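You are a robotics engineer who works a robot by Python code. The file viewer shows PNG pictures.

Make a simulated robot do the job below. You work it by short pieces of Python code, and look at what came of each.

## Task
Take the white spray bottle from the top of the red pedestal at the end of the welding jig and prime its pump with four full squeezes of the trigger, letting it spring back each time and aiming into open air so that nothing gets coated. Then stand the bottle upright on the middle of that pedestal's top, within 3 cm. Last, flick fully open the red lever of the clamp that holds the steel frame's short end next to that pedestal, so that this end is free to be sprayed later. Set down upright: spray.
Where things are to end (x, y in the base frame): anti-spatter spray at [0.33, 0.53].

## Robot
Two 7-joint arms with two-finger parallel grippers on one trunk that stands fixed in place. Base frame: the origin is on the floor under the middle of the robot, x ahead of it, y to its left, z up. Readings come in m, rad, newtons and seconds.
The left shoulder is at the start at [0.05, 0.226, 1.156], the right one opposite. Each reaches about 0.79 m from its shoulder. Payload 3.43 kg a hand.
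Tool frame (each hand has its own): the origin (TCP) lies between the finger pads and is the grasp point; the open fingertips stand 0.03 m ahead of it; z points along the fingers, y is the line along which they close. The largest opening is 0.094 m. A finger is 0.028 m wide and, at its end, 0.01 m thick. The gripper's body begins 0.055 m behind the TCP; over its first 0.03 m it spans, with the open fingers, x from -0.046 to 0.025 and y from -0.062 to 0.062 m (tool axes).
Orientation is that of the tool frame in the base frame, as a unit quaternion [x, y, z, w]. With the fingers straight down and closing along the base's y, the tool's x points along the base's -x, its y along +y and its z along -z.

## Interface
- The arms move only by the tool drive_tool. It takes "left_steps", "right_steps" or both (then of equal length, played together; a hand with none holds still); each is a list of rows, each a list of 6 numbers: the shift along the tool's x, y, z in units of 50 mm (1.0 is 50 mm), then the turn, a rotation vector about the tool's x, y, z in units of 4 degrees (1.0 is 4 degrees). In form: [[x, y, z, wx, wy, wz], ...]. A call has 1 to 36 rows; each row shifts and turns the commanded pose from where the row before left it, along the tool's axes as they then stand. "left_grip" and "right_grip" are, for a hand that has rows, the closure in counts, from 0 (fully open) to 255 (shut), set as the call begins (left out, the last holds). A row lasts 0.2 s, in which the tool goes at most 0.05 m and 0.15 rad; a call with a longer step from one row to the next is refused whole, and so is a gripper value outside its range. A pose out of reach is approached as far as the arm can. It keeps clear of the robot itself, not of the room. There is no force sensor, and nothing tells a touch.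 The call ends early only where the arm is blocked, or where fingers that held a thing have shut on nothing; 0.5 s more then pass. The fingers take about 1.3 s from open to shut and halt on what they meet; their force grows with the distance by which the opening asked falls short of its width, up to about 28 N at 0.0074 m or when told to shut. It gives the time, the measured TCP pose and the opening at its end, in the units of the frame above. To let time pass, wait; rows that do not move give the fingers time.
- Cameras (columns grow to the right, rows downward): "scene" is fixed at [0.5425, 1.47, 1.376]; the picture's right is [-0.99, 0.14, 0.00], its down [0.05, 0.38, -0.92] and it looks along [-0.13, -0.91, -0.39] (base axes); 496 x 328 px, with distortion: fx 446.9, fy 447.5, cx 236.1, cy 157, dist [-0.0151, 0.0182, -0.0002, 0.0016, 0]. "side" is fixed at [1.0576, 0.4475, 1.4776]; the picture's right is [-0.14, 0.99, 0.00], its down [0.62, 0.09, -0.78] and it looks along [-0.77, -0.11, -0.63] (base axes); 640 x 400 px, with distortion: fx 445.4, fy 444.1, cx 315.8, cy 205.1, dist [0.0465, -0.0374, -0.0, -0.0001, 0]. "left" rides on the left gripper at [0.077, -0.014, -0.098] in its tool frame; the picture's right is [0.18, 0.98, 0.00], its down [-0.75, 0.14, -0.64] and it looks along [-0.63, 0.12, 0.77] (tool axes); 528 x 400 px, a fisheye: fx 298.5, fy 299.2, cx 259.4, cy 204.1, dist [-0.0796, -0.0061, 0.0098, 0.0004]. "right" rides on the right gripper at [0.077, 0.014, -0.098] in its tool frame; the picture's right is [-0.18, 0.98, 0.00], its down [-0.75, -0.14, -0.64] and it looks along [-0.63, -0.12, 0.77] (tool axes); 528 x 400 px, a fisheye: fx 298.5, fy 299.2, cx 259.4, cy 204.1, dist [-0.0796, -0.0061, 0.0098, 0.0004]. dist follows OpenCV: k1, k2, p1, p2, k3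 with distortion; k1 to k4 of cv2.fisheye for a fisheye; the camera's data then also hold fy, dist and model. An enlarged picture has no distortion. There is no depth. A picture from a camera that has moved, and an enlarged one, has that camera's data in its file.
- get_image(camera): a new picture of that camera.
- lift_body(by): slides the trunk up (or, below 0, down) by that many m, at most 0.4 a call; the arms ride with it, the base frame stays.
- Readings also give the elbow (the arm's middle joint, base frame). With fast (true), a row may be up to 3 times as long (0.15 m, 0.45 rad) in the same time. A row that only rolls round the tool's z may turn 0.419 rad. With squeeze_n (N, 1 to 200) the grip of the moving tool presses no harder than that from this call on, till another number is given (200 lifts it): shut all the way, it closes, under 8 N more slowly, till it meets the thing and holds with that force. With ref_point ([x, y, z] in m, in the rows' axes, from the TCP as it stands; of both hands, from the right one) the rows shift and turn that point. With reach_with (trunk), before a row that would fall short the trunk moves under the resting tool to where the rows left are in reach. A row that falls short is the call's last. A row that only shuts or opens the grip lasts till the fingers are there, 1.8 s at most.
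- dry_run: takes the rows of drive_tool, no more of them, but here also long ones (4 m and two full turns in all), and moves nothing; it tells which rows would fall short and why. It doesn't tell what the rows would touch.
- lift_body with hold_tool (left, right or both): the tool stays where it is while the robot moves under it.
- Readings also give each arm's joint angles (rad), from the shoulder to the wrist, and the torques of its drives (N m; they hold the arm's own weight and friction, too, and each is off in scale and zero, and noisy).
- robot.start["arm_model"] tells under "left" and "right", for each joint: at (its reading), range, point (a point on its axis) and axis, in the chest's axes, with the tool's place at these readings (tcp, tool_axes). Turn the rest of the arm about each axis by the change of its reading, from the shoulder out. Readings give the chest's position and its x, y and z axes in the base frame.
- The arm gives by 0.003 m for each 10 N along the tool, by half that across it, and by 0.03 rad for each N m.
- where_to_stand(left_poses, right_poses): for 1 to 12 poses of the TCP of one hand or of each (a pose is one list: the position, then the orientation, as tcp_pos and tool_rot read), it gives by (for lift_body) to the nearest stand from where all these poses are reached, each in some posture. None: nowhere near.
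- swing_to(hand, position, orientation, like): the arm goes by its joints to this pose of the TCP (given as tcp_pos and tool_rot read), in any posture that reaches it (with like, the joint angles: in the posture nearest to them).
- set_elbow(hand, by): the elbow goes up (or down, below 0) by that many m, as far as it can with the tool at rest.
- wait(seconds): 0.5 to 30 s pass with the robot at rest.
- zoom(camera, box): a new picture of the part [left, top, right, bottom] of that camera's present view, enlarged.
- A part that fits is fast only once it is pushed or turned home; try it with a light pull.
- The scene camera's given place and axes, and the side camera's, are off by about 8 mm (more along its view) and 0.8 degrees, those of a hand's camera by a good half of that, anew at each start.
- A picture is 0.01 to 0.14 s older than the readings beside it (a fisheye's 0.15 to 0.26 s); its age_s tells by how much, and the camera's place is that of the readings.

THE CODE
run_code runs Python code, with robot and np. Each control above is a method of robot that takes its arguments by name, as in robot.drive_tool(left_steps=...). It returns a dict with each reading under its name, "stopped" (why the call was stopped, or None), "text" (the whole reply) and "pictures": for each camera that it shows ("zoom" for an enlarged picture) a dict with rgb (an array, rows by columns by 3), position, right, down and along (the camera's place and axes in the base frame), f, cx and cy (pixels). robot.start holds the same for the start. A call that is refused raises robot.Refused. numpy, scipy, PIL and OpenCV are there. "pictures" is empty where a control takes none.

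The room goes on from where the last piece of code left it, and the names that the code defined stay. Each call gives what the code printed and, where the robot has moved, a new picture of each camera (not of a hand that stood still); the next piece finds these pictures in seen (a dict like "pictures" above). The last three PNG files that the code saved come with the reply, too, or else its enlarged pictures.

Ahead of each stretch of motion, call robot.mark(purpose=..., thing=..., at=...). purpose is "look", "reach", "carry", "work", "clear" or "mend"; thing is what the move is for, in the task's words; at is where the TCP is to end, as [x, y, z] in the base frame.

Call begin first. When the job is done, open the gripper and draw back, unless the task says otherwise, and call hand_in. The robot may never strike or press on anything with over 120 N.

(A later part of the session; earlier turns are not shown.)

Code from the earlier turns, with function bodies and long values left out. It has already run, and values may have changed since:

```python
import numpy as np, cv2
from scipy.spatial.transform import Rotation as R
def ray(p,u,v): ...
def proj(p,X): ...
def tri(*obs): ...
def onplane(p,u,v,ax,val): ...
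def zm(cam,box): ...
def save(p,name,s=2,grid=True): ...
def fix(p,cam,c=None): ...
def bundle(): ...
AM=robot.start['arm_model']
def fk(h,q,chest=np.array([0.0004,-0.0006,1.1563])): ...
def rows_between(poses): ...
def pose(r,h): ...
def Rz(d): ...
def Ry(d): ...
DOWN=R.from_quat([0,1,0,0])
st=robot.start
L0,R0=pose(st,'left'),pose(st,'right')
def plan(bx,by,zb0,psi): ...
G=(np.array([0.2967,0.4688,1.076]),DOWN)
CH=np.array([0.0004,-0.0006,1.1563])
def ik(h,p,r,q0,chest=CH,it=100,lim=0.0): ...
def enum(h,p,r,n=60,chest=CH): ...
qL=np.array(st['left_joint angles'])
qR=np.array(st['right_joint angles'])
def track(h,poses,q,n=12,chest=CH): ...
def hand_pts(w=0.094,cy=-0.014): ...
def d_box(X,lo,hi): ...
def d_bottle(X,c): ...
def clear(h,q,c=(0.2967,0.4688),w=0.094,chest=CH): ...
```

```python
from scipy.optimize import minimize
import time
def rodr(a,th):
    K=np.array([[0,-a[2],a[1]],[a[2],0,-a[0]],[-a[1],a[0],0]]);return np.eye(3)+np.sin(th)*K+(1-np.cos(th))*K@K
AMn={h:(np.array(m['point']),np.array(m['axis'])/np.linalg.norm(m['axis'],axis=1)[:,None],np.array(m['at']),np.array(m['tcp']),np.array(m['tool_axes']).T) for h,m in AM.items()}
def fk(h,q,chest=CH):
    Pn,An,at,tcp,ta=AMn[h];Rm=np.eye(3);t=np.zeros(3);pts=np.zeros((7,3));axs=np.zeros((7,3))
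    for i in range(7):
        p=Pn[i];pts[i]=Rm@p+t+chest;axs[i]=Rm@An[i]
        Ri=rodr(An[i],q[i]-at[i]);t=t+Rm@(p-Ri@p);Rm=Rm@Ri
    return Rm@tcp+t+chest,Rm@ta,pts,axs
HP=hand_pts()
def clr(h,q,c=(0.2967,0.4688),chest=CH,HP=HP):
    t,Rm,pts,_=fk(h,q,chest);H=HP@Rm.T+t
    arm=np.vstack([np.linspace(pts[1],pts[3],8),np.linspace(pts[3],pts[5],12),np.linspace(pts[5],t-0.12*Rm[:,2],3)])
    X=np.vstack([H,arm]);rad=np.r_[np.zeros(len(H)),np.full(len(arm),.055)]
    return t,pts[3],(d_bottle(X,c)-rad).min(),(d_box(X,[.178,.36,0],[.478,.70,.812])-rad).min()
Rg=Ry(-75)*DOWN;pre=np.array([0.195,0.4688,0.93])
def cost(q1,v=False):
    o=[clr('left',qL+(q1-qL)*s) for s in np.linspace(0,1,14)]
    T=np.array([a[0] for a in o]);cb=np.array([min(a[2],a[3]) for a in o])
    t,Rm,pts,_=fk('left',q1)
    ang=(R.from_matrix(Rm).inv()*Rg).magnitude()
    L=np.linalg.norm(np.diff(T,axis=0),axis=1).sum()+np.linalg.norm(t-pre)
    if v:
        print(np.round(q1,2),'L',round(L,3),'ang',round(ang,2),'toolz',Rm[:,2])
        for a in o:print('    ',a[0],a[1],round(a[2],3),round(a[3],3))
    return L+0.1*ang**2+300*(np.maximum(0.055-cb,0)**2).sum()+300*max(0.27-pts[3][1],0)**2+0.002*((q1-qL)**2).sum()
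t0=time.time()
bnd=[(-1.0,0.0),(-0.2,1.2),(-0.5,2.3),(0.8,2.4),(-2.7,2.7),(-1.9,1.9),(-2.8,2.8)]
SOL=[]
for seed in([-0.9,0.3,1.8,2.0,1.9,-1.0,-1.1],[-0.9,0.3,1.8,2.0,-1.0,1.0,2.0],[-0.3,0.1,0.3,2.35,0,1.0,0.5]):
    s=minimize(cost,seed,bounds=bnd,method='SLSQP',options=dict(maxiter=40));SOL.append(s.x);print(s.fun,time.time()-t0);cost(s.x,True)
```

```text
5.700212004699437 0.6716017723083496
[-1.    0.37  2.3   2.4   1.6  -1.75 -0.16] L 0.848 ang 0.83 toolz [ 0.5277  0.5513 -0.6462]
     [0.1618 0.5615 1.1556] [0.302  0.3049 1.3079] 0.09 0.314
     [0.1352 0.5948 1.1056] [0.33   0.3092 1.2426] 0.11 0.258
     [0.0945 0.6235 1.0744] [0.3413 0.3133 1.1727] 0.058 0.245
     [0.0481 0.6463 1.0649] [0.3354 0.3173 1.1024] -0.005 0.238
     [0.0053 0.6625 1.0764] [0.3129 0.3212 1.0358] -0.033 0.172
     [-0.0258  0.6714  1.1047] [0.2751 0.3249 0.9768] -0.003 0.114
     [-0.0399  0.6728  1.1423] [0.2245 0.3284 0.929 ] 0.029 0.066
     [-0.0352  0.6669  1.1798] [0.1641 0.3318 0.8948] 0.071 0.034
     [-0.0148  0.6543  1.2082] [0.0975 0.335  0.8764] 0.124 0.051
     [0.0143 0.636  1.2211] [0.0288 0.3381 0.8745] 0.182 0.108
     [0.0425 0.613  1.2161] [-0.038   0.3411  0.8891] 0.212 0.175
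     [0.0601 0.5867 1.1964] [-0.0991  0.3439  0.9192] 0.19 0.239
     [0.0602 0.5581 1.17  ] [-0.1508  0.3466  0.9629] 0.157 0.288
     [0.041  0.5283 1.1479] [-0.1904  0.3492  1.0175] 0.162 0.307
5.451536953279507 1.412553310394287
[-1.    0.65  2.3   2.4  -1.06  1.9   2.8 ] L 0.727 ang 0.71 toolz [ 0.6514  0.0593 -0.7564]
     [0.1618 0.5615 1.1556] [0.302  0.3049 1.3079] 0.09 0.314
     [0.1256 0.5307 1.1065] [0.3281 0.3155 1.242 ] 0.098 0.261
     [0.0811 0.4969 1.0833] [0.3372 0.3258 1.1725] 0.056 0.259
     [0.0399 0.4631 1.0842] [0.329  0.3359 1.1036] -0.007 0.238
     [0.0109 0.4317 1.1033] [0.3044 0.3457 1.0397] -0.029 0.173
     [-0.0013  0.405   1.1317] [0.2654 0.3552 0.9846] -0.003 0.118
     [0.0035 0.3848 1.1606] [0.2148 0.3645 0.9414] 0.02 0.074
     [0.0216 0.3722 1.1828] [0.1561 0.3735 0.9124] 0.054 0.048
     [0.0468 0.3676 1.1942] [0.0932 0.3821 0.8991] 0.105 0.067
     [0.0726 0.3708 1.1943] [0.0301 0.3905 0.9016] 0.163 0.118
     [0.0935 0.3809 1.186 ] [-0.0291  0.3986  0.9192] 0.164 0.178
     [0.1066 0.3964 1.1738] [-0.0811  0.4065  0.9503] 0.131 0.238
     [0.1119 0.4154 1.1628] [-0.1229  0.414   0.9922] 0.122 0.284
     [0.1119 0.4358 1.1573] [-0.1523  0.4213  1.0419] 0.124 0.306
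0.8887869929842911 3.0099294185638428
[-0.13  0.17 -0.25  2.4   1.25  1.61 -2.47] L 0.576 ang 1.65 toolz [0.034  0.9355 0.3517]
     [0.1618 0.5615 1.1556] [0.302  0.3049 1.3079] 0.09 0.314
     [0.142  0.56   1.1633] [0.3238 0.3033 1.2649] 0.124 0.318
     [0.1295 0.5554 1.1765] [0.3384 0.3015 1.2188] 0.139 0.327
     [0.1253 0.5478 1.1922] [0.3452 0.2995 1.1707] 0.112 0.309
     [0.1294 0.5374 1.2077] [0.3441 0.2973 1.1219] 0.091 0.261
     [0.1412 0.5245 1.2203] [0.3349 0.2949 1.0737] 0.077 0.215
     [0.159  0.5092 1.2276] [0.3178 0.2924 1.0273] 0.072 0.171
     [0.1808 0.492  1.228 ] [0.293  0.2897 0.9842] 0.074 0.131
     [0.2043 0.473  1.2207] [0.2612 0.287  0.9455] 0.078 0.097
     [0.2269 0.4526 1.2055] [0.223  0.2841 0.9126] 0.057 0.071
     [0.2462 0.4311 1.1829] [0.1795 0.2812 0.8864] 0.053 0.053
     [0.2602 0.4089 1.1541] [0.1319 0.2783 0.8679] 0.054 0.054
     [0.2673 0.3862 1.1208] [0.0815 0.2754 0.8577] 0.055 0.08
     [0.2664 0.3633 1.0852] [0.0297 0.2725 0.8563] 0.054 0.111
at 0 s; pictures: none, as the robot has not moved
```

```python
def mk(qp,wq=0.01):
    def cost2(qv,v=False):
        qs=[qL+(qv-qL)*s for s in np.linspace(0,1,8)]+[qv+(qp-qv)*s for s in np.linspace(0,1,11)[1:]]
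        o=[clr('left',q) for q in qs]
        T=np.array([a[0] for a in o]);cb=np.array([min(a[2],a[3]) for a in o])
        L=np.linalg.norm(np.diff(T,axis=0),axis=1).sum()
        if v:
            print(np.round(qv,2),'->',np.round(qp,2),'L',round(L,3),'toolz',fk('left',qv)[1][:,2])
            for a,q in zip(o,qs):print('    ',np.round(a[0],3),np.round(fk('left',q)[1][:,2],2),np.round(a[1],2),round(a[2],3),round(a[3],3))
        return L+1000*(np.maximum(0.06-cb[:-1],0)**2).sum()+wq*(((qv-qL)**2).sum()+((qv-qp)**2).sum())
    return cost2
bnd=[(-1.0,2.5),(-0.2,1.4),(-0.5,2.3),(0.8,2.4),(-2.7,2.7),(-1.9,1.9),(-2.8,2.8)]
SOL=[]
for th,roll,seed in((15,0,[-1.0,0.25,0.9,2.2,1.9,-0.8,-1.1]),(15,0,[-1.0,0.25,0.9,2.2,-1.2,0.8,2.0]),(10,180,[-1.0,0.25,0.9,2.2,-1.2,0.8,-1.1]),(10,180,[-1.0,0.25,0.9,2.2,1.9,-0.8,2.0])):
    Rg=Ry(-90+th)*DOWN*Rz(roll);pre=np.array([0.17,0.485,0.935])
    qp,e=ik('left',pre,Rg,seed);c2=mk(qp)
    s=minimize(c2,(qL+qp)/2+[0,.4,0,0,0,0,0],bounds=bnd,method='SLSQP',options=dict(maxiter=60));SOL.append((s.x,qp));print(th,roll,s.fun);c2(s.x,True)
```

```text
15 0 11.917502959148303
[-0.98  0.66  1.63  2.4   2.7   1.89 -0.64] -> [-1.02  0.05  1.15  2.16  2.11 -0.86 -1.31] L 1.055 toolz [-0.569   0.8111  0.1355]
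     [0.162 0.561 1.156] [ 0.  0. -1.] [0.3  0.3  1.31] 0.09 0.314
     [0.153 0.569 1.071] [-0.18  0.01 -0.98] [0.34 0.32 1.19] 0.078 0.226
     [0.098 0.578 1.012] [-0.37  0.06 -0.93] [0.31 0.34 1.06] -0.019 0.175
     [0.021 0.591 0.997] [-0.56  0.17 -0.81] [0.24 0.36 0.96] 0.001 0.097
     [-0.049  0.604  1.032] [-0.72  0.32 -0.61] [0.14 0.38 0.91] 0.062 0.05
     [-0.085  0.617  1.102] [-0.8   0.49 -0.35] [0.03 0.4  0.91] 0.143 0.123
     [-0.07   0.624  1.179] [-0.75  0.66 -0.07] [-0.07  0.41  0.95] 0.157 0.231
     [-0.013  0.625  1.23 ] [-0.57  0.81  0.14] [-0.14  0.43  1.03] 0.143 0.306
     [0.007 0.643 1.242] [-0.43  0.85  0.3 ] [-0.15  0.41  1.02] 0.139 0.304
     [0.033 0.656 1.246] [-0.25  0.87  0.42] [-0.16  0.4   1.02] 0.137 0.297
     [0.063 0.663 1.239] [-0.04  0.87  0.5 ] [-0.17  0.38  1.01] 0.139 0.288
     [0.096 0.663 1.22 ] [0.19 0.84 0.51] [-0.17  0.37  1.01] 0.137 0.276
     [0.127 0.655 1.188] [0.41 0.78 0.46] [-0.18  0.35  1.  ] 0.123 0.253
     [0.155 0.639 1.146] [0.62 0.7  0.36] [-0.19  0.33  1.  ] 0.115 0.21
     [0.174 0.614 1.096] [0.79 0.57 0.22] [-0.19  0.31  1.  ] 0.091 0.171
     [0.184 0.58  1.041] [0.91 0.41 0.05] [-0.2   0.3   0.99] 0.056 0.145
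     [0.183 0.536 0.986] [ 0.97  0.22 -0.11] [-0.2   0.28  0.99] 0.032 0.133
     [0.17  0.485 0.935] [ 0.97  0.   -0.26] [-0.2   0.26  0.99] 0.042 0.102
15 0 12.292648129672934
[-0.85  0.65  1.73  2.4  -1.16 -1.31 -1.34] -> [-1.03  0.06  1.14  2.16 -1.02  0.85  1.83] L 1.13 toolz [-0.5307  0.2941  0.7949]
     [0.162 0.561 1.156] [ 0.  0. -1.] [0.3  0.3  1.31] 0.09 0.314
     [0.041 0.576 1.134] [-0.76  0.04 -0.65] [0.34 0.32 1.19] 0.081 0.312
     [-0.022  0.588  1.207] [-0.99  0.11  0.12] [0.32 0.34 1.07] -0.015 0.205
     [-0.006  0.616  1.276] [-0.67  0.29  0.68] [0.25 0.36 0.97] -0.003 0.107
     [0.019 0.648 1.293] [-0.29  0.54  0.79] [0.16 0.38 0.92] 0.05 0.05
     [0.003 0.656 1.297] [-0.23  0.69  0.68] [0.05 0.39 0.9 ] 0.143 0.104
     [-0.029  0.614  1.33 ] [-0.4   0.61  0.69] [-0.05  0.41  0.94] 0.18 0.206
     [-0.031  0.525  1.374] [-0.53  0.29  0.79] [-0.12  0.42  1.01] 0.175 0.29
     [0.01  0.552 1.369] [-0.3   0.37  0.88] [-0.13  0.41  1.  ] 0.165 0.292
     [0.053 0.578 1.35 ] [-0.06  0.46  0.89] [-0.14  0.4   1.  ] 0.158 0.295
     [0.093 0.599 1.316] [0.18 0.53 0.83] [-0.15  0.38  0.99] 0.153 0.292
     [0.128 0.614 1.27 ] [0.4  0.58 0.71] [-0.16  0.36  0.99] 0.15 0.283
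     [0.157 0.62  1.214] [0.59 0.59 0.55] [-0.17  0.35  0.99] 0.135 0.27
     [0.177 0.614 1.153] [0.75 0.56 0.36] [-0.18  0.33  0.99] 0.111 0.248
     [0.188 0.597 1.091] [0.86 0.48 0.17] [-0.19  0.31  0.99] 0.098 0.206
     [0.19  0.569 1.031] [ 0.94  0.35 -0.01] [-0.19  0.3   0.99] 0.055 0.16
     [0.184 0.531 0.978] [ 0.97  0.19 -0.16] [-0.2   0.28  0.99] 0.029 0.123
     [0.17  0.485 0.935] [ 0.97  0.   -0.26] [-0.2   0.26  0.99] 0.042 0.102
10 180 11.40903281510962
[-0.85  0.58  1.4   2.4   2.7   0.62 -1.8 ] -> [-0.96  0.02  1.15  2.12 -0.96  0.89 -1.4 ] L 1.03 toolz [0.491  0.6741 0.5518]
     [0.162 0.561 1.156] [ 0.  0. -1.] [0.3  0.3  1.31] 0.09 0.314
     [0.137 0.598 1.091] [-0.27  0.18 -0.94] [0.34 0.32 1.19] 0.088 0.247
     [0.08  0.631 1.064] [-0.54  0.38 -0.75] [0.32 0.34 1.07] -0.004 0.207
     [0.022 0.658 1.087] [-0.71  0.57 -0.42] [0.26 0.35 0.97] -0.012 0.107
     [-0.004  0.673  1.152] [-0.69  0.72  0.01] [0.16 0.37 0.91] 0.044 0.045
     [0.024 0.67  1.226] [-0.44  0.8   0.4 ] [0.05 0.38 0.89] 0.102 0.095
     [0.103 0.647 1.272] [-0.    0.79  0.62] [-0.05  0.39  0.93] 0.112 0.198
     [0.201 0.601 1.26 ] [0.49 0.67 0.55] [-0.13  0.41  0.99] 0.091 0.268
     [0.168 0.606 1.264] [0.36 0.66 0.66] [-0.14  0.39  0.99] 0.107 0.263
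     [0.143 0.599 1.266] [0.28 0.58 0.77] [-0.15  0.38  0.98] 0.113 0.256
     [0.13  0.581 1.264] [0.26 0.45 0.85] [-0.16  0.36  0.98] 0.119 0.248
     [0.129 0.557 1.254] [0.32 0.31 0.9 ] [-0.16  0.35  0.98] 0.116 0.238
     [0.139 0.533 1.232] [0.44 0.16 0.88] [-0.17  0.33  0.98] 0.116 0.225
     [0.156 0.511 1.196] [0.6  0.05 0.8 ] [-0.18  0.32  0.97] 0.1 0.215
     [0.174 0.495 1.147] [ 0.77 -0.03  0.64] [-0.18  0.3   0.97] 0.078 0.206
     [0.186 0.486 1.084] [ 0.91 -0.06  0.41] [-0.19  0.28  0.97] 0.047 0.189
     [0.186 0.483 1.011] [ 0.99 -0.05  0.13] [-0.19  0.27  0.97] 0.043 0.15
     [0.17  0.485 0.935] [ 0.98 -0.   -0.17] [-0.19  0.25  0.98] 0.043 0.104
10 180 12.291161871339572
[-1.    0.71  2.12  2.4  -1.99  0.71  0.01] -> [-0.97  0.02  1.14  2.12  2.19 -0.89  1.73] L 1.172 toolz [0.8175 0.4475 0.3625]
     [0.162 0.561 1.156] [ 0.  0. -1.] [0.3  0.3  1.31] 0.09 0.314
     [0.052 0.516 1.113] [-0.7  -0.3  -0.65] [0.34 0.33 1.18] 0.068 0.291
     [-0.013  0.476  1.176] [-0.85 -0.52  0.13] [0.31 0.35 1.06] -0.031 0.192
     [0.007 0.464 1.259] [-0.38 -0.53  0.76] [0.24 0.37 0.96] 0.013 0.095
     [0.069 0.484 1.302] [ 0.3  -0.31  0.9 ] [0.13 0.39 0.91] 0.07 0.055
     [0.118 0.519 1.31 ] [0.74 0.03 0.67] [0.02 0.4  0.91] 0.175 0.136
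     [0.144 0.542 1.325] [0.84 0.33 0.43] [-0.08  0.42  0.96] 0.222 0.244
     [0.184 0.527 1.357] [0.82 0.45 0.36] [-0.14  0.44  1.05] 0.219 0.311
     [0.202 0.508 1.332] [0.91 0.25 0.34] [-0.15  0.42  1.04] 0.203 0.311
     [0.198 0.504 1.324] [0.9  0.13 0.42] [-0.16  0.4   1.03] 0.191 0.312
     [0.181 0.526 1.319] [0.82 0.17 0.55] [-0.17  0.39  1.02] 0.172 0.312
     [0.16  0.571 1.298] [0.73 0.34 0.59] [-0.17  0.37  1.01] 0.171 0.313
     [0.141 0.623 1.245] [0.66 0.57 0.49] [-0.18  0.35  1.  ] 0.158 0.301
     [0.131 0.657 1.163] [0.64 0.73 0.24] [-0.19  0.33  1.  ] 0.146 0.247
     [0.132 0.656 1.068] [ 0.68  0.73 -0.06] [-0.19  0.31  0.99] 0.129 0.2
     [0.143 0.617 0.986] [ 0.78  0.55 -0.3 ] [-0.19  0.29  0.99] 0.128 0.111
     [0.159 0.552 0.939] [ 0.9   0.27 -0.35] [-0.19  0.27  0.98] 0.05 0.071
     [0.17  0.485 0.935] [ 0.98  0.   -0.17] [-0.19  0.25  0.98] 0.043 0.104
at 0 s; pictures: none, as the robot has not moved
```

```python
zh1=zm('side',[130,0,340,200]); save(zh1,'a.png')
zh2=zm('scene',[230,0,410,220]); save(zh2,'b.png',3)
```

```text
at 0 s; pictures: a.png, b.png
```

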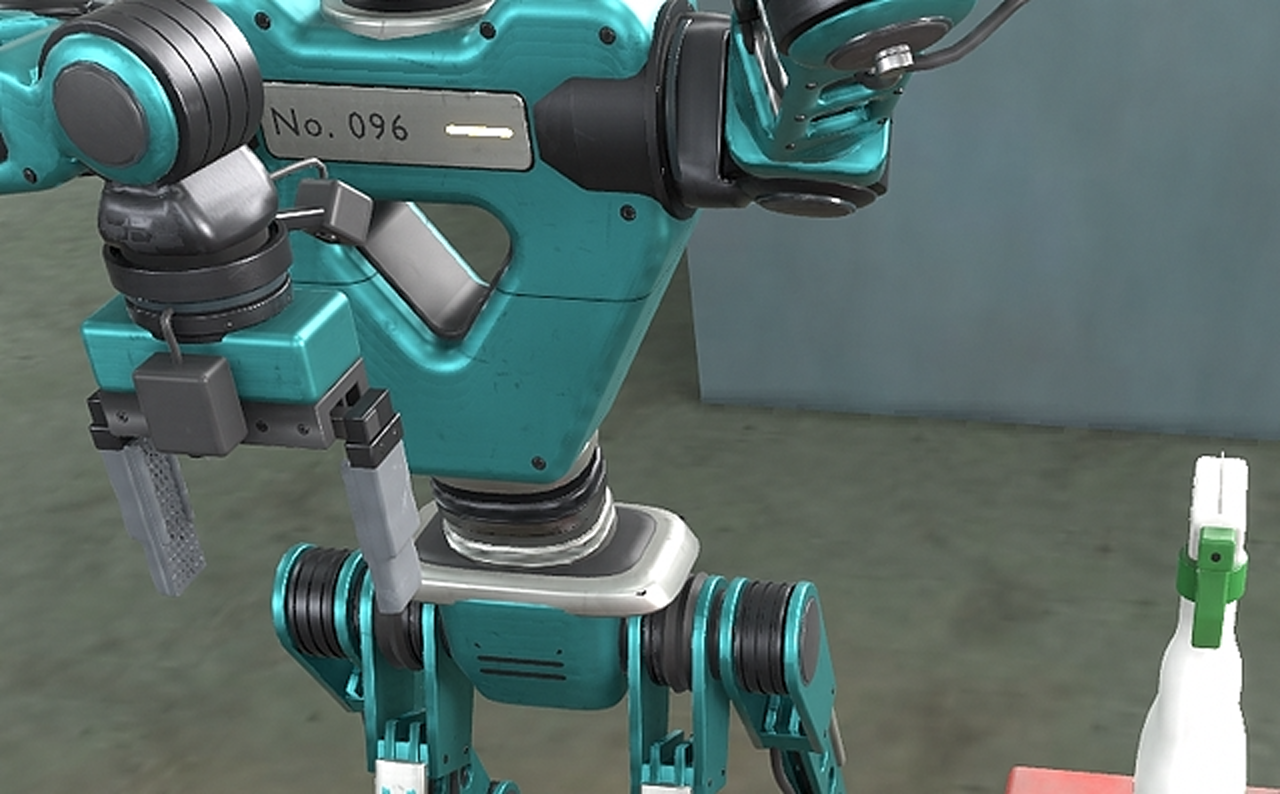

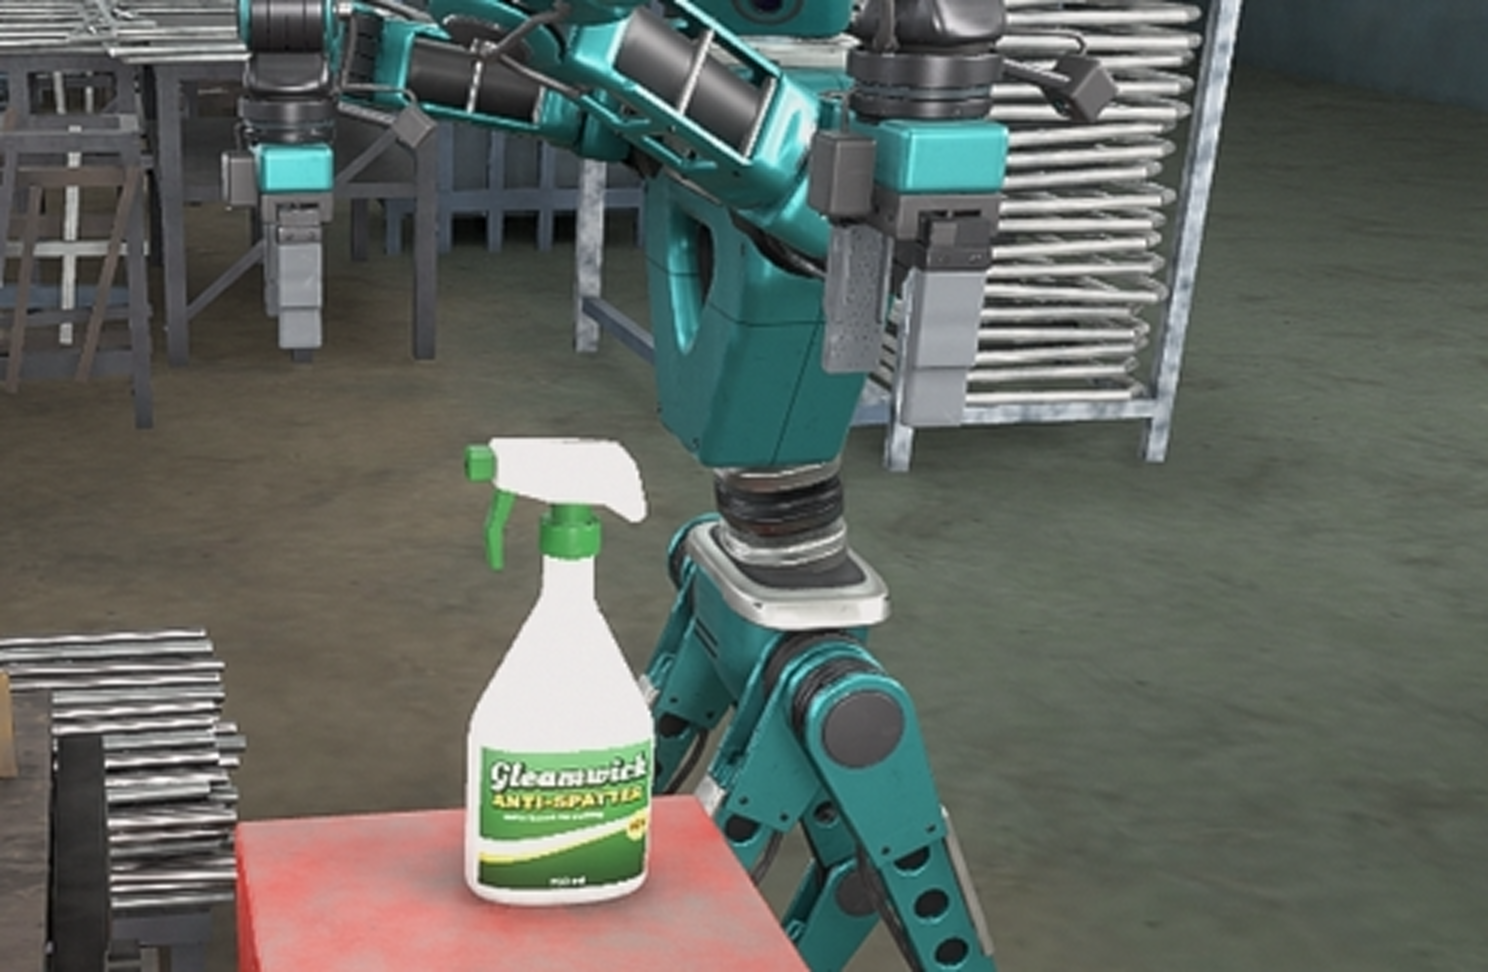

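```python
print('hip',tri((fix(zh1,'side'),812/2,648/2),(fix(zh2,'scene'),863/3,728/3)),'plate',tri((fix(zh1,'side'),643/2,594/2),(fix(zh2,'scene'),760/3,606/3)))
def fkb(h,Q,chest=CH):
    Pn,An,at,tcp,ta=AMn[h];N=len(Q);Rm=np.tile(np.eye(3),(N,1,1));t=np.zeros((N,3));pts=np.zeros((N,7,3))
    for i in range(7):
        p=Pn[i];a=An[i];pts[:,i]=Rm@p+t+chest
        K=np.array([[0,-a[2],a[1]],[a[2],0,-a[0]],[-a[1],a[0],0]]);th=(Q[:,i]-at[i])[:,None,None]
        Ri=np.eye(3)+np.sin(th)*K+(1-np.cos(th))*(K@K)
        t=t+np.einsum('nij,nj->ni',Rm,p-Ri@p);Rm=Rm@Ri
    return Rm@tcp+t+chest,Rm@ta,pts
HPs=np.array([[x,s*.055,z] for x in(-.014,.014) for s in(-1,1) for z in(.03,-.015)]+[[x,y,-.055] for x in(-.025,.025) for y in(-.062,0,.062)]+[[-.046,0,-.065],[.1,-.014,-.1],[.08,-.014,-.088]])
def clrb(h,Q,c=(0.2967,0.4688),chest=CH):
    t,Rm,pts=fkb(h,Q,chest);H=np.einsum('nij,kj->nki',Rm,HPs)+t[:,None]
    s1=np.linspace(.3,1,5)[None,:,None];s2=np.linspace(0,1,9)[None,:,None]
    arm=np.concatenate([pts[:,1:2]+(pts[:,3:4]-pts[:,1:2])*s1,pts[:,3:4]+(pts[:,5:6]-pts[:,3:4])*s2,(t-0.12*Rm[:,:,2])[:,None]],1)
    X=np.concatenate([H,arm],1);rad=np.r_[np.zeros(H.shape[1]),np.full(arm.shape[1],.055)];N=len(Q);Xf=X.reshape(-1,3)
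    f=lambda d:(d.reshape(N,-1)-rad).min(1)
    body=np.minimum(d_box(Xf,[-.06,-.23,0],[.05,.23,.785]),d_box(Xf,[-.07,-.13,0],[.08,.13,1.5]))
    return t,Rm,pts[:,3],f(d_bottle(Xf,c)),f(d_box(Xf,[.178,.36,0],[.478,.70,.812])),f(body)
def cem(fun,mu,sig,lo,hi,it=30,n=150,seed=0):
    rng=np.random.default_rng(seed);mu=np.array(mu,float);sig=np.array(sig,float);best=(1e9,None)
    for k in range(it):
        X=np.clip(mu+sig*rng.standard_normal((n,len(mu))),lo,hi);c=fun(X);i=np.argsort(c)[:n//7]
        if c[i[0]]<best[0]:best=(c[i[0]],X[i[0]])
        mu=X[i].mean(0);sig=0.5*sig+0.55*X[i].std(0)
    return best
def show(h,Q,**k):
    t,Rm,el,a,b,c=clrb(h,Q,**k)
    for i in range(len(Q)):print('    ',np.round(t[i],3),np.round(Rm[i][:,2],2),np.round(el[i],2),np.round([a[i],b[i],c[i]],3))
lo=np.array(AM['left']['range'])[:,0]+.12;hi=np.array(AM['left']['range'])[:,1]-.12
SOL=[];t0=time.time()
for th,roll,seed in((15,0,[-1.0,0.25,0.9,2.2,1.9,-0.8,-1.1]),(15,0,[-1.0,0.25,0.9,2.2,-1.2,0.8,2.0]),(10,180,[-1.0,0.25,0.9,2.2,-1.2,0.8,-1.1]),(10,180,[-1.0,0.25,0.9,2.2,1.9,-0.8,2.0])):
    Rg=Ry(-90+th)*DOWN*Rz(roll);pre=np.array([0.17,0.4688,0.935])
    qp,e=ik('left',pre,Rg,seed)
    def path(X,m=14):
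        s=np.linspace(0,1,m)[None,:,None];X=X[:,None]
        return np.concatenate([qL+(X-qL)*s,X+(qp-X)*s[:,1:]],1)
    def fun(X):
        Q=path(X);n,m,_=Q.shape;t,Rm,el,a,b,c=clrb('left',Q.reshape(-1,7))
        L=np.linalg.norm(np.diff(t.reshape(n,m,3),axis=1),axis=2).sum(1)
        A_=np.linalg.norm(np.diff(Rm.reshape(n,m,9),axis=1),axis=2).sum(1)/1.414
        cb=np.minimum(a,b).reshape(n,m)[:,:-2].min(1)
        return L+0.08*A_+20*np.maximum(0.05-cb,0)+20*np.maximum(0.015-c.reshape(n,m).min(1),0)
    c_,qv=cem(fun,(qL+qp)/2,[1,.7,1,.6,1,1,1],lo,hi)
    SOL.append((qv,qp));print(th,roll,round(c_,3),np.round(qv,2),np.round(qp,2),time.time()-t0);show('left',path(qv[None],7)[0])
```

```text
hip (array([0.0031, 0.1972, 0.77  ]), [0.0033, 0.0033]) plate (array([0.0513, 0.0932, 0.8324]), [0.0004, 0.0004])
15 0 1.84 [1.08 0.19 1.18 2.34 2.29 1.89 0.28] [-1.03  0.01  1.13  2.21  2.09 -0.84 -1.31] 3.160369873046875
     [0.162 0.561 1.156] [ 0.  0. -1.] [0.3  0.3  1.31] [0.091 0.314 0.073]
     [0.181 0.563 1.126] [ 0.06  0.06 -1.  ] [0.32 0.3  1.26] [0.066 0.28  0.075]
     [0.193 0.566 1.101] [ 0.1   0.15 -0.98] [0.34 0.3  1.22] [0.06  0.249 0.076]
     [0.199 0.572 1.081] [ 0.14  0.26 -0.96] [0.34 0.3  1.17] [0.063 0.224 0.077]
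     [0.2   0.577 1.067] [ 0.17  0.37 -0.91] [0.34 0.3  1.12] [0.051 0.205 0.077]
     [0.199 0.581 1.059] [ 0.19  0.48 -0.85] [0.33 0.3  1.07] [0.029 0.192 0.075]
     [0.198 0.581 1.057] [ 0.23  0.58 -0.78] [0.31 0.3  1.02] [0.02  0.165 0.073]
     [0.135 0.63  1.063] [-0.21  0.83 -0.51] [0.25 0.29 0.94] [0.012 0.09  0.064]
     [0.115 0.652 1.106] [-0.33  0.95 -0.01] [0.17 0.28 0.88] [0.023 0.049 0.057]
     [0.149 0.644 1.135] [-0.04  0.9   0.43] [0.07 0.27 0.86] [0.042 0.079 0.03 ]
     [0.204 0.607 1.11 ] [0.47 0.71 0.52] [-0.04  0.26  0.87] [0.018 0.134 0.035]
     [0.224 0.545 1.029] [0.89 0.39 0.23] [-0.13  0.25  0.92] [0.019 0.106 0.049]
     [0.17  0.469 0.935] [ 0.97  0.   -0.26] [-0.21  0.25  0.99] [0.05  0.102 0.046]
15 0 1.649 [-0.65  0.21 -0.32  2.39  0.78  1.88  0.36] [-1.04  0.01  1.12  2.21 -1.04  0.83  1.82] 6.3005592823028564
     [0.162 0.561 1.156] [ 0.  0. -1.] [0.3  0.3  1.31] [0.091 0.314 0.073]
     [0.122 0.539 1.175] [-0.46  0.13 -0.88] [0.34 0.3  1.19] [0.115 0.317 0.077]
     [0.13  0.501 1.2  ] [-0.8   0.25 -0.55] [0.33 0.3  1.06] [0.06  0.197 0.074]
     [0.164 0.455 1.195] [-0.91  0.39 -0.12] [0.26 0.3  0.95] [0.052 0.093 0.066]
     [0.189 0.406 1.153] [-0.8   0.52  0.3 ] [0.15 0.29 0.88] [0.044 0.043 0.06 ]
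     [0.181 0.362 1.093] [-0.49  0.66  0.57] [0.01 0.29 0.86] [0.061 0.093 0.04 ]
     [0.136 0.325 1.045] [-0.11  0.79  0.61] [-0.11  0.28  0.91] [0.109 0.153 0.018]
     [0.137 0.304 1.088] [-0.12  0.41  0.9 ] [-0.13  0.28  0.92] [0.129 0.115 0.055]
     [0.156 0.274 1.097] [ 0.05 -0.04  1.  ] [-0.15  0.27  0.93] [0.13  0.072 0.054]
     [0.188 0.261 1.07 ] [ 0.35 -0.4   0.85] [-0.16  0.27  0.94] [0.104 0.059 0.053]
     [0.215 0.289 1.015] [ 0.69 -0.53  0.5 ] [-0.18  0.26  0.96] [0.088 0.089 0.051]
     [0.214 0.364 0.96 ] [ 0.92 -0.37  0.07] [-0.19  0.25  0.98] [0.033 0.074 0.049]
     [0.17  0.469 0.935] [ 0.97  0.   -0.26] [-0.21  0.25  1.  ] [0.05  0.102 0.047]
10 180 1.777 [-0.46  0.25 -0.29  2.39  0.81  1.89 -0.8 ] [-0.97 -0.03  1.13  2.17 -0.97  0.88 -1.41] 9.575679540634155
     [0.162 0.561 1.156] [ 0.  0. -1.] [0.3  0.3  1.31] [0.091 0.314 0.073]
     [0.121 0.54  1.175] [-0.43  0.12 -0.89] [0.34 0.3  1.19] [0.121 0.32  0.077]
     [0.124 0.503 1.203] [-0.76  0.25 -0.61] [0.33 0.3  1.07] [0.066 0.214 0.076]
     [0.155 0.459 1.205] [-0.9   0.38 -0.21] [0.28 0.3  0.97] [0.054 0.111 0.069]
     [0.185 0.412 1.172] [-0.84  0.51  0.19] [0.18 0.3  0.89] [0.038 0.044 0.063]
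     [0.188 0.369 1.117] [-0.58  0.65  0.49] [0.06 0.3  0.86] [0.063 0.076 0.047]
     [0.156 0.333 1.064] [-0.23  0.78  0.59] [-0.06  0.29  0.88] [0.123 0.137 0.044]
     [0.147 0.313 1.101] [-0.27  0.41  0.87] [-0.09  0.29  0.89] [0.125 0.112 0.058]
     [0.161 0.284 1.111] [-0.11 -0.02  0.99] [-0.11  0.28  0.9 ] [0.088 0.076 0.055]
     [0.194 0.273 1.087] [ 0.23 -0.37  0.9 ] [-0.13  0.27  0.92] [0.071 0.054 0.053]
     [0.222 0.299 1.034] [ 0.62 -0.5   0.6 ] [-0.16  0.26  0.94] [0.073 0.075 0.05 ]
     [0.22  0.369 0.974] [ 0.91 -0.36  0.2 ] [-0.18  0.25  0.96] [0.03  0.098 0.046]
     [0.17  0.469 0.935] [ 0.98 -0.   -0.17] [-0.2   0.24  0.98] [0.051 0.104 0.043]
10 180 1.63 [0.98 0.16 1.25 2.36 2.6  1.89 1.11] [-0.98 -0.02  1.12  2.17  2.17 -0.88  1.73] 12.685778617858887
     [0.162 0.561 1.156] [ 0.  0. -1.] [0.3  0.3  1.31] [0.091 0.314 0.073]
     [0.19  0.566 1.122] [ 0.09  0.08 -0.99] [0.33 0.3  1.26] [0.053 0.275 0.075]
     [0.209 0.573 1.093] [ 0.16  0.19 -0.97] [0.34 0.3  1.21] [0.045 0.24  0.076]
     [0.22  0.581 1.071] [ 0.22  0.31 -0.93] [0.35 0.3  1.15] [0.037 0.213 0.076]
     [0.224 0.588 1.057] [ 0.27  0.43 -0.86] [0.34 0.3  1.1 ] [0.026 0.193 0.075]
     [0.225 0.59  1.051] [ 0.33  0.54 -0.78] [0.33 0.3  1.05] [0.017 0.182 0.073]
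     [0.225 0.586 1.051] [ 0.39  0.62 -0.68] [0.3  0.29 1.  ] [0.018 0.142 0.069]
     [0.164 0.637 1.047] [-0.02  0.87 -0.49] [0.24 0.28 0.92] [0.019 0.08  0.061]
     [0.134 0.66  1.08 ] [-0.18  0.98 -0.06] [0.15 0.27 0.87] [0.031 0.054 0.055]
     [0.153 0.651 1.11 ] [0.03 0.93 0.36] [0.06 0.26 0.85] [0.051 0.084 0.023]
     [0.197 0.612 1.094] [0.47 0.73 0.49] [-0.04  0.26  0.87] [0.057 0.131 0.03 ]
     [0.217 0.548 1.025] [0.87 0.4  0.27] [-0.13  0.25  0.91] [0.023 0.137 0.046]
     [0.17  0.469 0.935] [ 0.98 -0.   -0.17] [-0.2   0.24  0.98] [0.051 0.104 0.043]
at 0 s; pictures: none, as the robot has not moved
```

```python
def plan2(bx,by,zb0,psi,roll=0,off=0.010):
    n=Rz(psi).apply([1,0,0]);phi=psi-90;a=Rz(phi).apply([1,0,0])
    Lp=(np.array([bx,by,zb0+0.264]),Rz(psi)*DOWN)
    Lm=((G[0]+Lp[0])/2+[0,0,.01],Rz((psi-360)/2)*DOWN)
    Rr=Rz(phi)*Ry(-90)*DOWN*Rz(roll)
    Rp=np.array([bx,by,zb0+0.201])+0.012*n-off*a
    return Lm,Lp,(Rp-0.08*a,Rr),(Rp,Rr)
for args in [(0.36,0.37,0.84,155),(0.40,0.36,0.84,155),(0.38,0.38,0.84,160),(0.42,0.35,0.84,150),(0.44,0.34,0.84,145)]:
  for roll in (0,180):
    Lm,Lp,Rpre,Rp=plan2(*args,roll)
    r=robot.dry_run(left_steps=rows_between([L0,G,Lm,Lp,Lp]),right_steps=rows_between([R0,R0,R0,Rpre,Rp]))
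    print(args,roll,r['text']);print('   ',track('left',[L0,G,Lm,Lp],qL),track('right',[R0,Rpre,Rp],qR))
```

```text
(0.36, 0.37, 0.84, 155) 0 right hand would fall short: row 3, 4 (row 3: joint 5 at its end (1 is at the shoulder); short by 0.058 m and 0.419 rad; another posture of the arm reaches the last pose; with reach_with the robot looks for a place from which the rows are in reach)
    (array([ 2.53, -0.39,  2.2 ,  1.95,  0.76,  1.21, -1.55]), 0.0, array([0.22, 0.13, 1.39])) (array([ 0.61, -0.4 , -1.12,  1.4 , -2.86,  0.42, -3.  ]), 0.0322, array([ 0.21, -0.09,  0.94]))
(0.36, 0.37, 0.84, 155) 180 every row is in reach
    (array([ 2.53, -0.39,  2.2 ,  1.95,  0.76,  1.21, -1.55]), 0.0, array([0.22, 0.13, 1.39])) (array([ 0.58, -0.4 , -1.11,  1.42, -2.86,  0.42,  0.1 ]), 0.0319, array([ 0.21, -0.09,  0.93]))
(0.4, 0.36, 0.84, 155) 0 right hand would fall short: row 3, 4 (row 3: joint 5 at its end (1 is at the shoulder); short by 0.054 m and 0.419 rad; another posture of the arm reaches the last pose; with reach_with the robot looks for a place from which the rows are in reach)
    (array([ 2.47, -0.38,  2.22,  1.82,  0.79,  1.25, -1.45]), 0.0, array([0.24, 0.13, 1.37])) (array([ 0.66, -0.4 , -1.08,  1.34, -2.86,  0.39, -2.99]), 0.0175, array([ 0.22, -0.09,  0.95]))
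(0.4, 0.36, 0.84, 155) 180 every row is in reach
    (array([ 2.47, -0.38,  2.22,  1.82,  0.79,  1.25, -1.45]), 0.0, array([0.24, 0.13, 1.37])) (array([ 0.66, -0.4 , -1.08,  1.34, -2.86,  0.39,  0.15]), 0.0175, array([ 0.22, -0.09,  0.95]))
(0.38, 0.38, 0.84, 160) 0 right hand would fall short: row 3, 4 (row 3: joint 5 at its end (1 is at the shoulder); short by 0.058 m and 0.436 rad; another posture of the arm reaches the last pose; with reach_with the robot looks for a place from which the rows are in reach)
    (array([ 2.4 , -0.4 ,  2.08,  1.86,  0.86,  1.29, -1.51]), 0.0, array([0.25, 0.12, 1.36])) (array([ 0.76, -0.4 , -1.19,  1.3 , -2.86,  0.35, -2.84]), 0.0136, array([ 0.24, -0.09,  0.96]))
(0.38, 0.38, 0.84, 160) 180 every row is in reach
    (array([ 2.4 , -0.4 ,  2.08,  1.86,  0.86,  1.29, -1.51]), 0.0, array([0.25, 0.12, 1.36])) (array([ 0.76, -0.4 , -1.19,  1.3 , -2.86,  0.35,  0.3 ]), 0.0136, array([ 0.24, -0.09,  0.96]))
(0.42, 0.35, 0.84, 150) 0 right hand would fall short: row 3, 4 (row 3: joint 5 at its end (1 is at the shoulder); short by 0.053 m and 0.401 rad; another posture of the arm reaches the last pose; with reach_with the robot looks for a place from which the rows are in reach)
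    (array([ 2.46, -0.37,  2.26,  1.75,  0.78,  1.25, -1.47]), 0.0, array([0.24, 0.13, 1.37])) (array([ 0.67, -0.4 , -1.04,  1.31, -2.86,  0.4 , -3.  ]), 0.0284, array([ 0.23, -0.09,  0.95]))
(0.42, 0.35, 0.84, 150) 180 every row is in reach
    (array([ 2.46, -0.37,  2.26,  1.75,  0.78,  1.25, -1.47]), 0.0, array([0.24, 0.13, 1.37])) (array([ 0.63, -0.4 , -1.02,  1.33, -2.86,  0.4 ,  0.09]), 0.0278, array([ 0.22, -0.09,  0.94]))
(0.44, 0.34, 0.84, 145) 0 right hand would fall short: row 3, 4 (row 3: joint 5 at its end (1 is at the shoulder); short by 0.048 m and 0.384 rad; another posture of the arm reaches the last pose; with reach_with the robot looks for a place from which the rows are in reach)
    (array([ 2.44, -0.36,  2.3 ,  1.68,  0.77,  1.26, -1.48]), 0.0, array([0.25, 0.13, 1.37])) (array([ 1.92, -0.4 , -2.05,  1.38, -2.86,  0.66, -1.09]), 0.0732, array([ 0.31, -0.09,  1.24]))
(0.44, 0.34, 0.84, 145) 180 every row is in reach
    (array([ 2.44, -0.36,  2.3 ,  1.68,  0.77,  1.26, -1.48]), 0.0, array([0.25, 0.13, 1.37])) (array([ 0.62, -0.4 , -0.96,  1.32, -2.86,  0.39,  0.04]), 0.0387, array([ 0.22, -0.09,  0.94]))
at 0 s; pictures: scene, side
```

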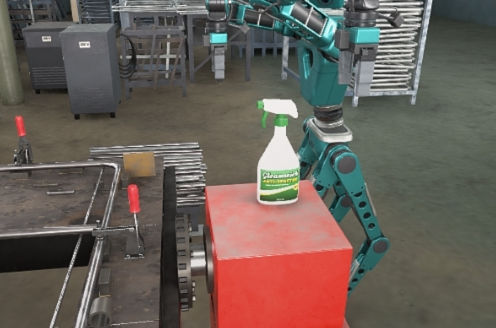

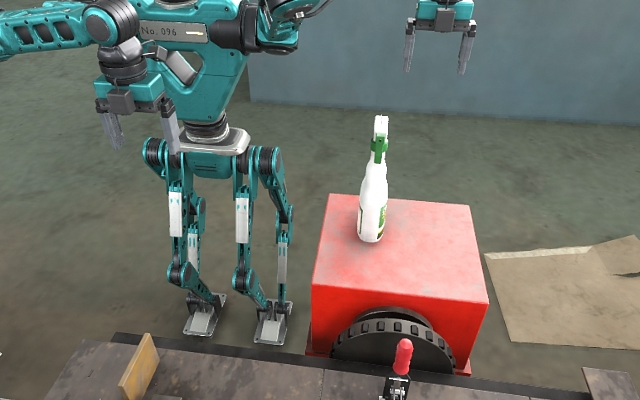

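```python
for args in [(0.33,0.36,0.84,150),(0.36,0.38,0.84,150),(0.38,0.36,0.84,150),(0.38,0.34,0.84,150),(0.38,0.39,0.84,150),(0.38,0.36,0.84,140)]:
    Lm,Lp,Rpre,Rp=plan2(*args,180)
    r=robot.dry_run(left_steps=rows_between([L0,G,Lm,Lp,Lp]),right_steps=rows_between([R0,R0,R0,Rpre,Rp]))
    print(args,r['text'])
Lm,Lp,Rpre,Rp=plan2(0.38,0.36,0.84,150,180)
for dz,off in((0.015,0.01),(0.03,0.03),(0.07,0.04)):
    print(dz,robot.dry_run(left_steps=rows_between([L0,G,Lm,Lp,Lp]),right_steps=rows_between([R0,R0,R0,Rpre,(Rp[0]+[0,0,dz]+off*Rp[1].apply([0,0,1]),Rp[1])]))['text'])
enum('right',*Rp)
def aim(az,el,roll): return Rz(az)*Ry(-90+el)*DOWN*Rz(roll)
SetP=(np.array([.329,.53,1.076]),Rz(180)*DOWN);Up=(np.array([.34,.53,1.15]),Rz(180)*DOWN)
for az,el in((45,30),(55,30),(60,25),(60,35),(70,25),(75,15)):
    Rl=aim(az,el,180)
    W=[L0,G,Lm,Lp,SetP,Up,(np.array([.68,.47,.95]),Rl),(np.array([.69,.525,.89]),Rl),(np.array([.54,.525,.85]),Rl)]
    print(az,el,robot.dry_run(left_steps=rows_between(W))['text'],track('left',W[:-1],qL),track('left',W,qL))
```

```text
(0.33, 0.36, 0.84, 150) left hand would fall short: row 3, 4 (row 3: the arm would meet the robot's body; short by 0.024 m and 0.785 rad; another posture of the arm reaches the last pose; with reach_with the robot looks for a place from which the rows are in reach)
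(0.36, 0.38, 0.84, 150) right hand would fall short: row 4 (row 4: the arm would meet the robot's body; short by 0.013 m and 0.0 rad; no clear posture reaches the last pose from here; it does with the tool turned by [0.0, 0.0, 0.262] rad about the base axes; with reach_with the robot looks for a place from which the rows are in reach)
(0.38, 0.36, 0.84, 150) every row is in reach
(0.38, 0.34, 0.84, 150) left hand would fall short: row 3, 4 (row 3: the arm would meet the robot's body; short by 0.013 m and 0.297 rad; another posture of the arm reaches the last pose; with reach_with the robot looks for a place from which the rows are in reach)
(0.38, 0.39, 0.84, 150) right hand would fall short: row 4 (row 4: joint 2 at its end (1 is at the shoulder); short by 0.021 m and 0.0 rad; no clear posture reaches the last pose from here; it does with the tool turned by [0.0, 0.0, 0.262] rad about the base axes; with reach_with the robot looks for a place from which the rows are in reach)
(0.38, 0.36, 0.84, 140) right hand would fall short: row 4 (row 4: joint 2 at its end (1 is at the shoulder); short by 0.019 m and 0.0 rad; no clear posture reaches the last pose from here; it does with the tool turned by [0.0, 0.0, 0.262] rad about the base axes; with reach_with the robot looks for a place from which the rows are in reach)
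0.015 every row is in reach
0.03 right hand would fall short: row 4 (row 4: joint 2 at its end (1 is at the shoulder); short by 0.014 m and 0.0 rad; no clear posture reaches the last pose from here; it does with the tool turned by [0.0, 0.0, 0.262] rad about the base axes; with reach_with the robot looks for a place from which the rows are in reach)
0.07 right hand would fall short: row 4 (row 4: joint 2 at its end (1 is at the shoulder); short by 0.029 m and 0.0 rad; no clear posture reaches the last pose from here; it does with the tool turned by [0.0, 0.0, 0.262] rad about the base axes; with reach_with the robot looks for a place from which the rows are in reach)
   q [ 0.76 -0.4  -1.31  1.38  2.8   0.56  0.93] elbow [ 0.24 -0.09  0.96] margin 0.0
   q [ 0.76 -0.4  -1.31  1.38 -0.34 -0.56 -2.21] elbow [ 0.24 -0.09  0.96] margin 0.0
   q [ 1.01 -0.36 -1.51  1.38  2.76  0.65  1.34] elbow [ 0.29 -0.1   1.01] margin 0.04
   q [ 1.35 -0.39 -1.78  1.38 -0.35 -0.77 -1.34] elbow [ 0.32 -0.09  1.09] margin 0.02
   q [ 1.42 -0.4  -1.84  1.38  2.81  0.79  1.89] elbow [ 0.32 -0.09  1.11] margin 0.0
45 30 every row is in reach (array([ 1.53,  0.16,  2.57,  0.64,  2.17, -0.2 , -1.35]), 0.0, array([0.35, 0.28, 1.13])) (array([ 1.05, -0.33,  1.56,  1.49,  2.86,  0.52, -0.96]), 0.0, array([0.31, 0.15, 1.01]))
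55 30 every row is in reach (array([1.23, 0.1 , 1.37, 0.37, 1.  , 0.53, 1.1 ]), 0.0, array([0.33, 0.28, 1.06])) (array([ 1.68, -0.03,  2.53,  1.43,  0.76, -0.41,  0.31]), 0.0, array([0.35, 0.23, 1.17]))
60 25 left hand would fall short: row 7 (row 7: the arm is stretched; short by 0.005 m and 0.0 rad; another posture of the arm reaches the last pose; with reach_with the robot looks for a place from which the rows are in reach) (array([1.2 , 0.17, 1.09, 0.19, 0.98, 0.67, 1.44]), 0.0042, array([0.33, 0.29, 1.06])) (array([ 1.45, -0.24,  2.19,  1.38,  1.07, -0.24,  0.43]), 0.0, array([0.35, 0.17, 1.11]))
60 35 left hand would fall short: row 7 (row 7: the arm is stretched; short by 0.013 m and 0.0 rad; another posture of the arm reaches the last pose; with reach_with the robot looks for a place from which the rows are in reach) (array([1.22, 0.16, 1.12, 0.28, 1.31, 0.71, 1.1 ]), 0.0149, array([0.33, 0.29, 1.06])) (array([ 1.07, -0.33,  1.49,  1.39,  2.07,  0.45, -0.06]), 0.0, array([0.31, 0.15, 1.02]))
70 25 left hand would fall short: row 7 (row 7: the arm is stretched; short by 0.058 m and 0.0 rad; another posture of the arm reaches the last pose; with reach_with the robot looks for a place from which the rows are in reach) (array([1.11, 0.15, 0.62, 0.33, 1.51, 0.88, 1.42]), 0.0335, array([0.32, 0.28, 1.04])) (array([ 0.65, -0.17,  0.79,  1.27,  1.81,  0.75,  0.88]), 0.0, array([0.24, 0.19, 0.92]))
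75 15 left hand would fall short: row 6, 7, 8 (row 6: the arm would meet the other arm; short by 0.132 m and 0.576 rad; another posture of the arm reaches the last pose; with reach_with the robot looks for a place from which the rows are in reach) (array([1.05, 0.16, 0.41, 0.33, 1.48, 0.99, 1.63]), 0.0491, array([0.32, 0.28, 1.02])) (array([ 0.55, -0.03,  0.52,  1.13,  1.65,  0.9 ,  1.3 ]), 0.0, array([0.22, 0.23, 0.91]))
at 0 s; pictures: scene, side
```

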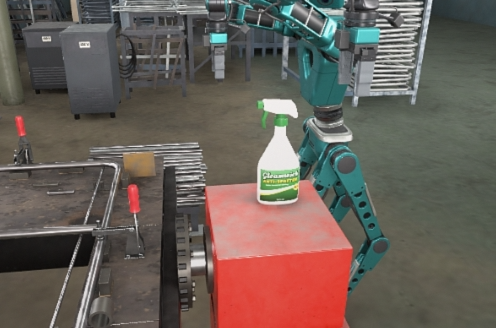

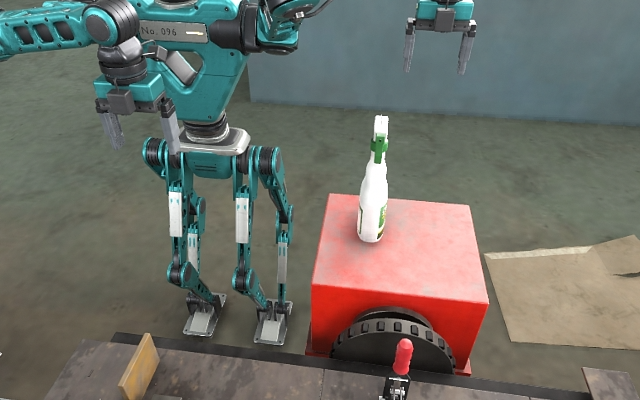

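```python
for zb0 in (0.84,0.87):
 for psi in (150,157):
  for x in (0.38,0.41,0.44):
    s=''
    for y in (0.31,0.325,0.34,0.355,0.37,0.385):
        Lm,Lp,Rpre,Rp=plan2(x,y,zb0,psi,180)
        r=robot.dry_run(left_steps=rows_between([L0,G,Lm,Lp,Lp]),right_steps=rows_between([R0,R0,R0,Rpre,Rp]))
        s+=' %.3f:%s'%(y,('L' if 'left hand would fall short' in r else '')+('R' if 'right hand would fall short' in r else '') or 'ok')
    print(zb0,psi,x,s)
```

```text
0.84 150 0.38  0.310:L 0.325:L 0.340:L 0.355:ok 0.370:ok 0.385:R
0.84 150 0.41  0.310:ok 0.325:ok 0.340:ok 0.355:ok 0.370:ok 0.385:R
0.84 150 0.44  0.310:ok 0.325:ok 0.340:ok 0.355:ok 0.370:ok 0.385:R
0.84 157 0.38  0.310:L 0.325:L 0.340:L 0.355:ok 0.370:ok 0.385:ok
0.84 157 0.41  0.310:ok 0.325:ok 0.340:ok 0.355:ok 0.370:ok 0.385:ok
0.84 157 0.44  0.310:ok 0.325:ok 0.340:ok 0.355:ok 0.370:ok 0.385:ok
0.87 150 0.38  0.310:L 0.325:L 0.340:L 0.355:L 0.370:ok 0.385:R
0.87 150 0.41  0.310:L 0.325:L 0.340:ok 0.355:ok 0.370:ok 0.385:R
0.87 150 0.44  0.310:ok 0.325:ok 0.340:ok 0.355:ok 0.370:ok 0.385:R
0.87 157 0.38  0.310:L 0.325:L 0.340:L 0.355:L 0.370:ok 0.385:ok
0.87 157 0.41  0.310:L 0.325:L 0.340:ok 0.355:ok 0.370:ok 0.385:ok
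0.87 157 0.44  0.310:ok 0.325:ok 0.340:ok 0.355:ok 0.370:ok 0.385:ok
at 0 s; pictures: scene, side
```

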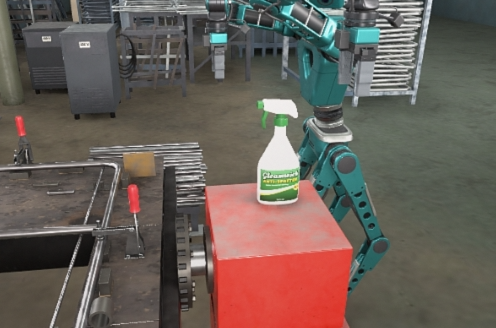

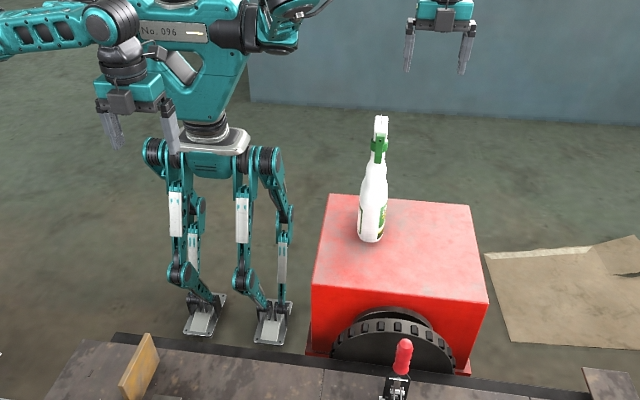

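```python
from math import comb
def bez(C,s):
    C=np.array(C,float);n=len(C)-1
    return sum(comb(n,i)*s**i*(1-s)**(n-i)*C[i] for i in range(n+1))
def ease(n,a=0.25):
    t=(np.arange(n)+.5)/n;v=np.minimum(1,np.minimum(t,1-t)/a);s=np.r_[0,np.cumsum(v)];return s/s[-1]
def slerp(r0,r1,s): return r0*R.from_rotvec((r0.inv()*r1).as_rotvec()*s)
def cnt(w): return int(round(np.clip(255*(1-w/0.094),0,255)))
def rep(r,hs=('left','right')):
    global cur;cur=r
    print('t',r['time_s'],'stopped',r['stopped'],'chest',r['chest position'])
    for h in hs: print(h,r[h+'_tcp_pos'],r[h+'_tool_rot'],'w',r[h+'_gripper_width'],'q',r[h+'_joint angles'],'tau',r[h+'_joint torques'],'el',r[h+'_elbow'])
C_=[L0[0],[0.23,0.51,1.165],[0.2967,0.4688,1.17],[0.2967,0.4688,1.15],G[0]]
W=[(bez(C_,s),slerp(L0[1],DOWN,s)) for s in ease(11)]
for p,_ in W:print(p)
robot.mark(purpose='reach',thing='white spray bottle',at=G[0].tolist())
r=robot.drive_tool(left_steps=rows_between(W),left_grip=cnt(0.06));rep(r);print(r['text'])
za2=zm('scene',[235,70,325,150]); zb2=zm('side',[335,85,430,175]);save(za2,'a.png');save(zb2,'b.png')
```

```text
[0.163  0.5624 1.1556]
[0.1689 0.5578 1.1564]
[0.1864 0.5446 1.1586]
[0.2141 0.5244 1.1614]
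[0.241  0.5056 1.1621]
[0.2629 0.4908 1.1597]
[0.279  0.4801 1.153 ]
[0.2894 0.4734 1.1411]
[0.2948 0.47   1.1228]
[0.2965 0.4689 1.0996]
[0.2967 0.4688 1.0824]
[0.2967 0.4688 1.076 ]
t 2.6 stopped None chest [0.0004, -0.0006, 1.1561]
left [0.2967, 0.4679, 1.0742] [0.0, 1.0, 0.001, 0.0] w 0.0601 q [1.84, -0.223, 1.436, 1.979, 1.255, 1.641, 1.356] tau [11.22, -1.21, -5.68, -2.01, 0.11, 0.06, 0.01] el [0.3411, 0.1774, 1.2399]
right [0.4058, 0.0536, 1.0792] [0.001, 1.0, 0.0, 0.0] w 0.0942 q [1.756, 0.08, -1.422, 1.491, -1.398, 1.745, -1.703] tau [16.71, 1.55, 4.92, -0.94, 0.06, 0.09, 0.07] el [0.3475, -0.2301, 1.2152]
time_s: 2.6
left_tcp_pos: [0.2967, 0.4679, 1.0742]
left_tool_rot: [0.0, 1.0, 0.001, 0.0]
left_gripper_width: 0.0601
left_joint angles: [1.84, -0.223, 1.436, 1.979, 1.255, 1.641, 1.356]
left_joint torques: [11.22, -1.21, -5.68, -2.01, 0.11, 0.06, 0.01]
left_elbow: [0.3411, 0.1774, 1.2399]
right_tcp_pos: [0.4058, 0.0536, 1.0792]
right_tool_rot: [0.001, 1.0, 0.0, 0.0]
right_gripper_width: 0.0942
right_joint angles: [1.756, 0.08, -1.422, 1.491, -1.398, 1.745, -1.703]
right_joint torques: [16.71, 1.55, 4.92, -0.94, 0.06, 0.09, 0.07]
right_elbow: [0.3475, -0.2301, 1.2152]
left joints allow a turn about the tool's z of: [5.411, -1.571]
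trunk travel left (down, up): [-0.183, 0.083]
chest position: [0.0004, -0.0006, 1.1561]
chest axes: [[1.0, 0.0, 0.0], [0.0, 1.0, 0.0], [0.0, 0.0, 1.0]]
at 3 s; pictures: scene, left, side, a.png, b.png
```

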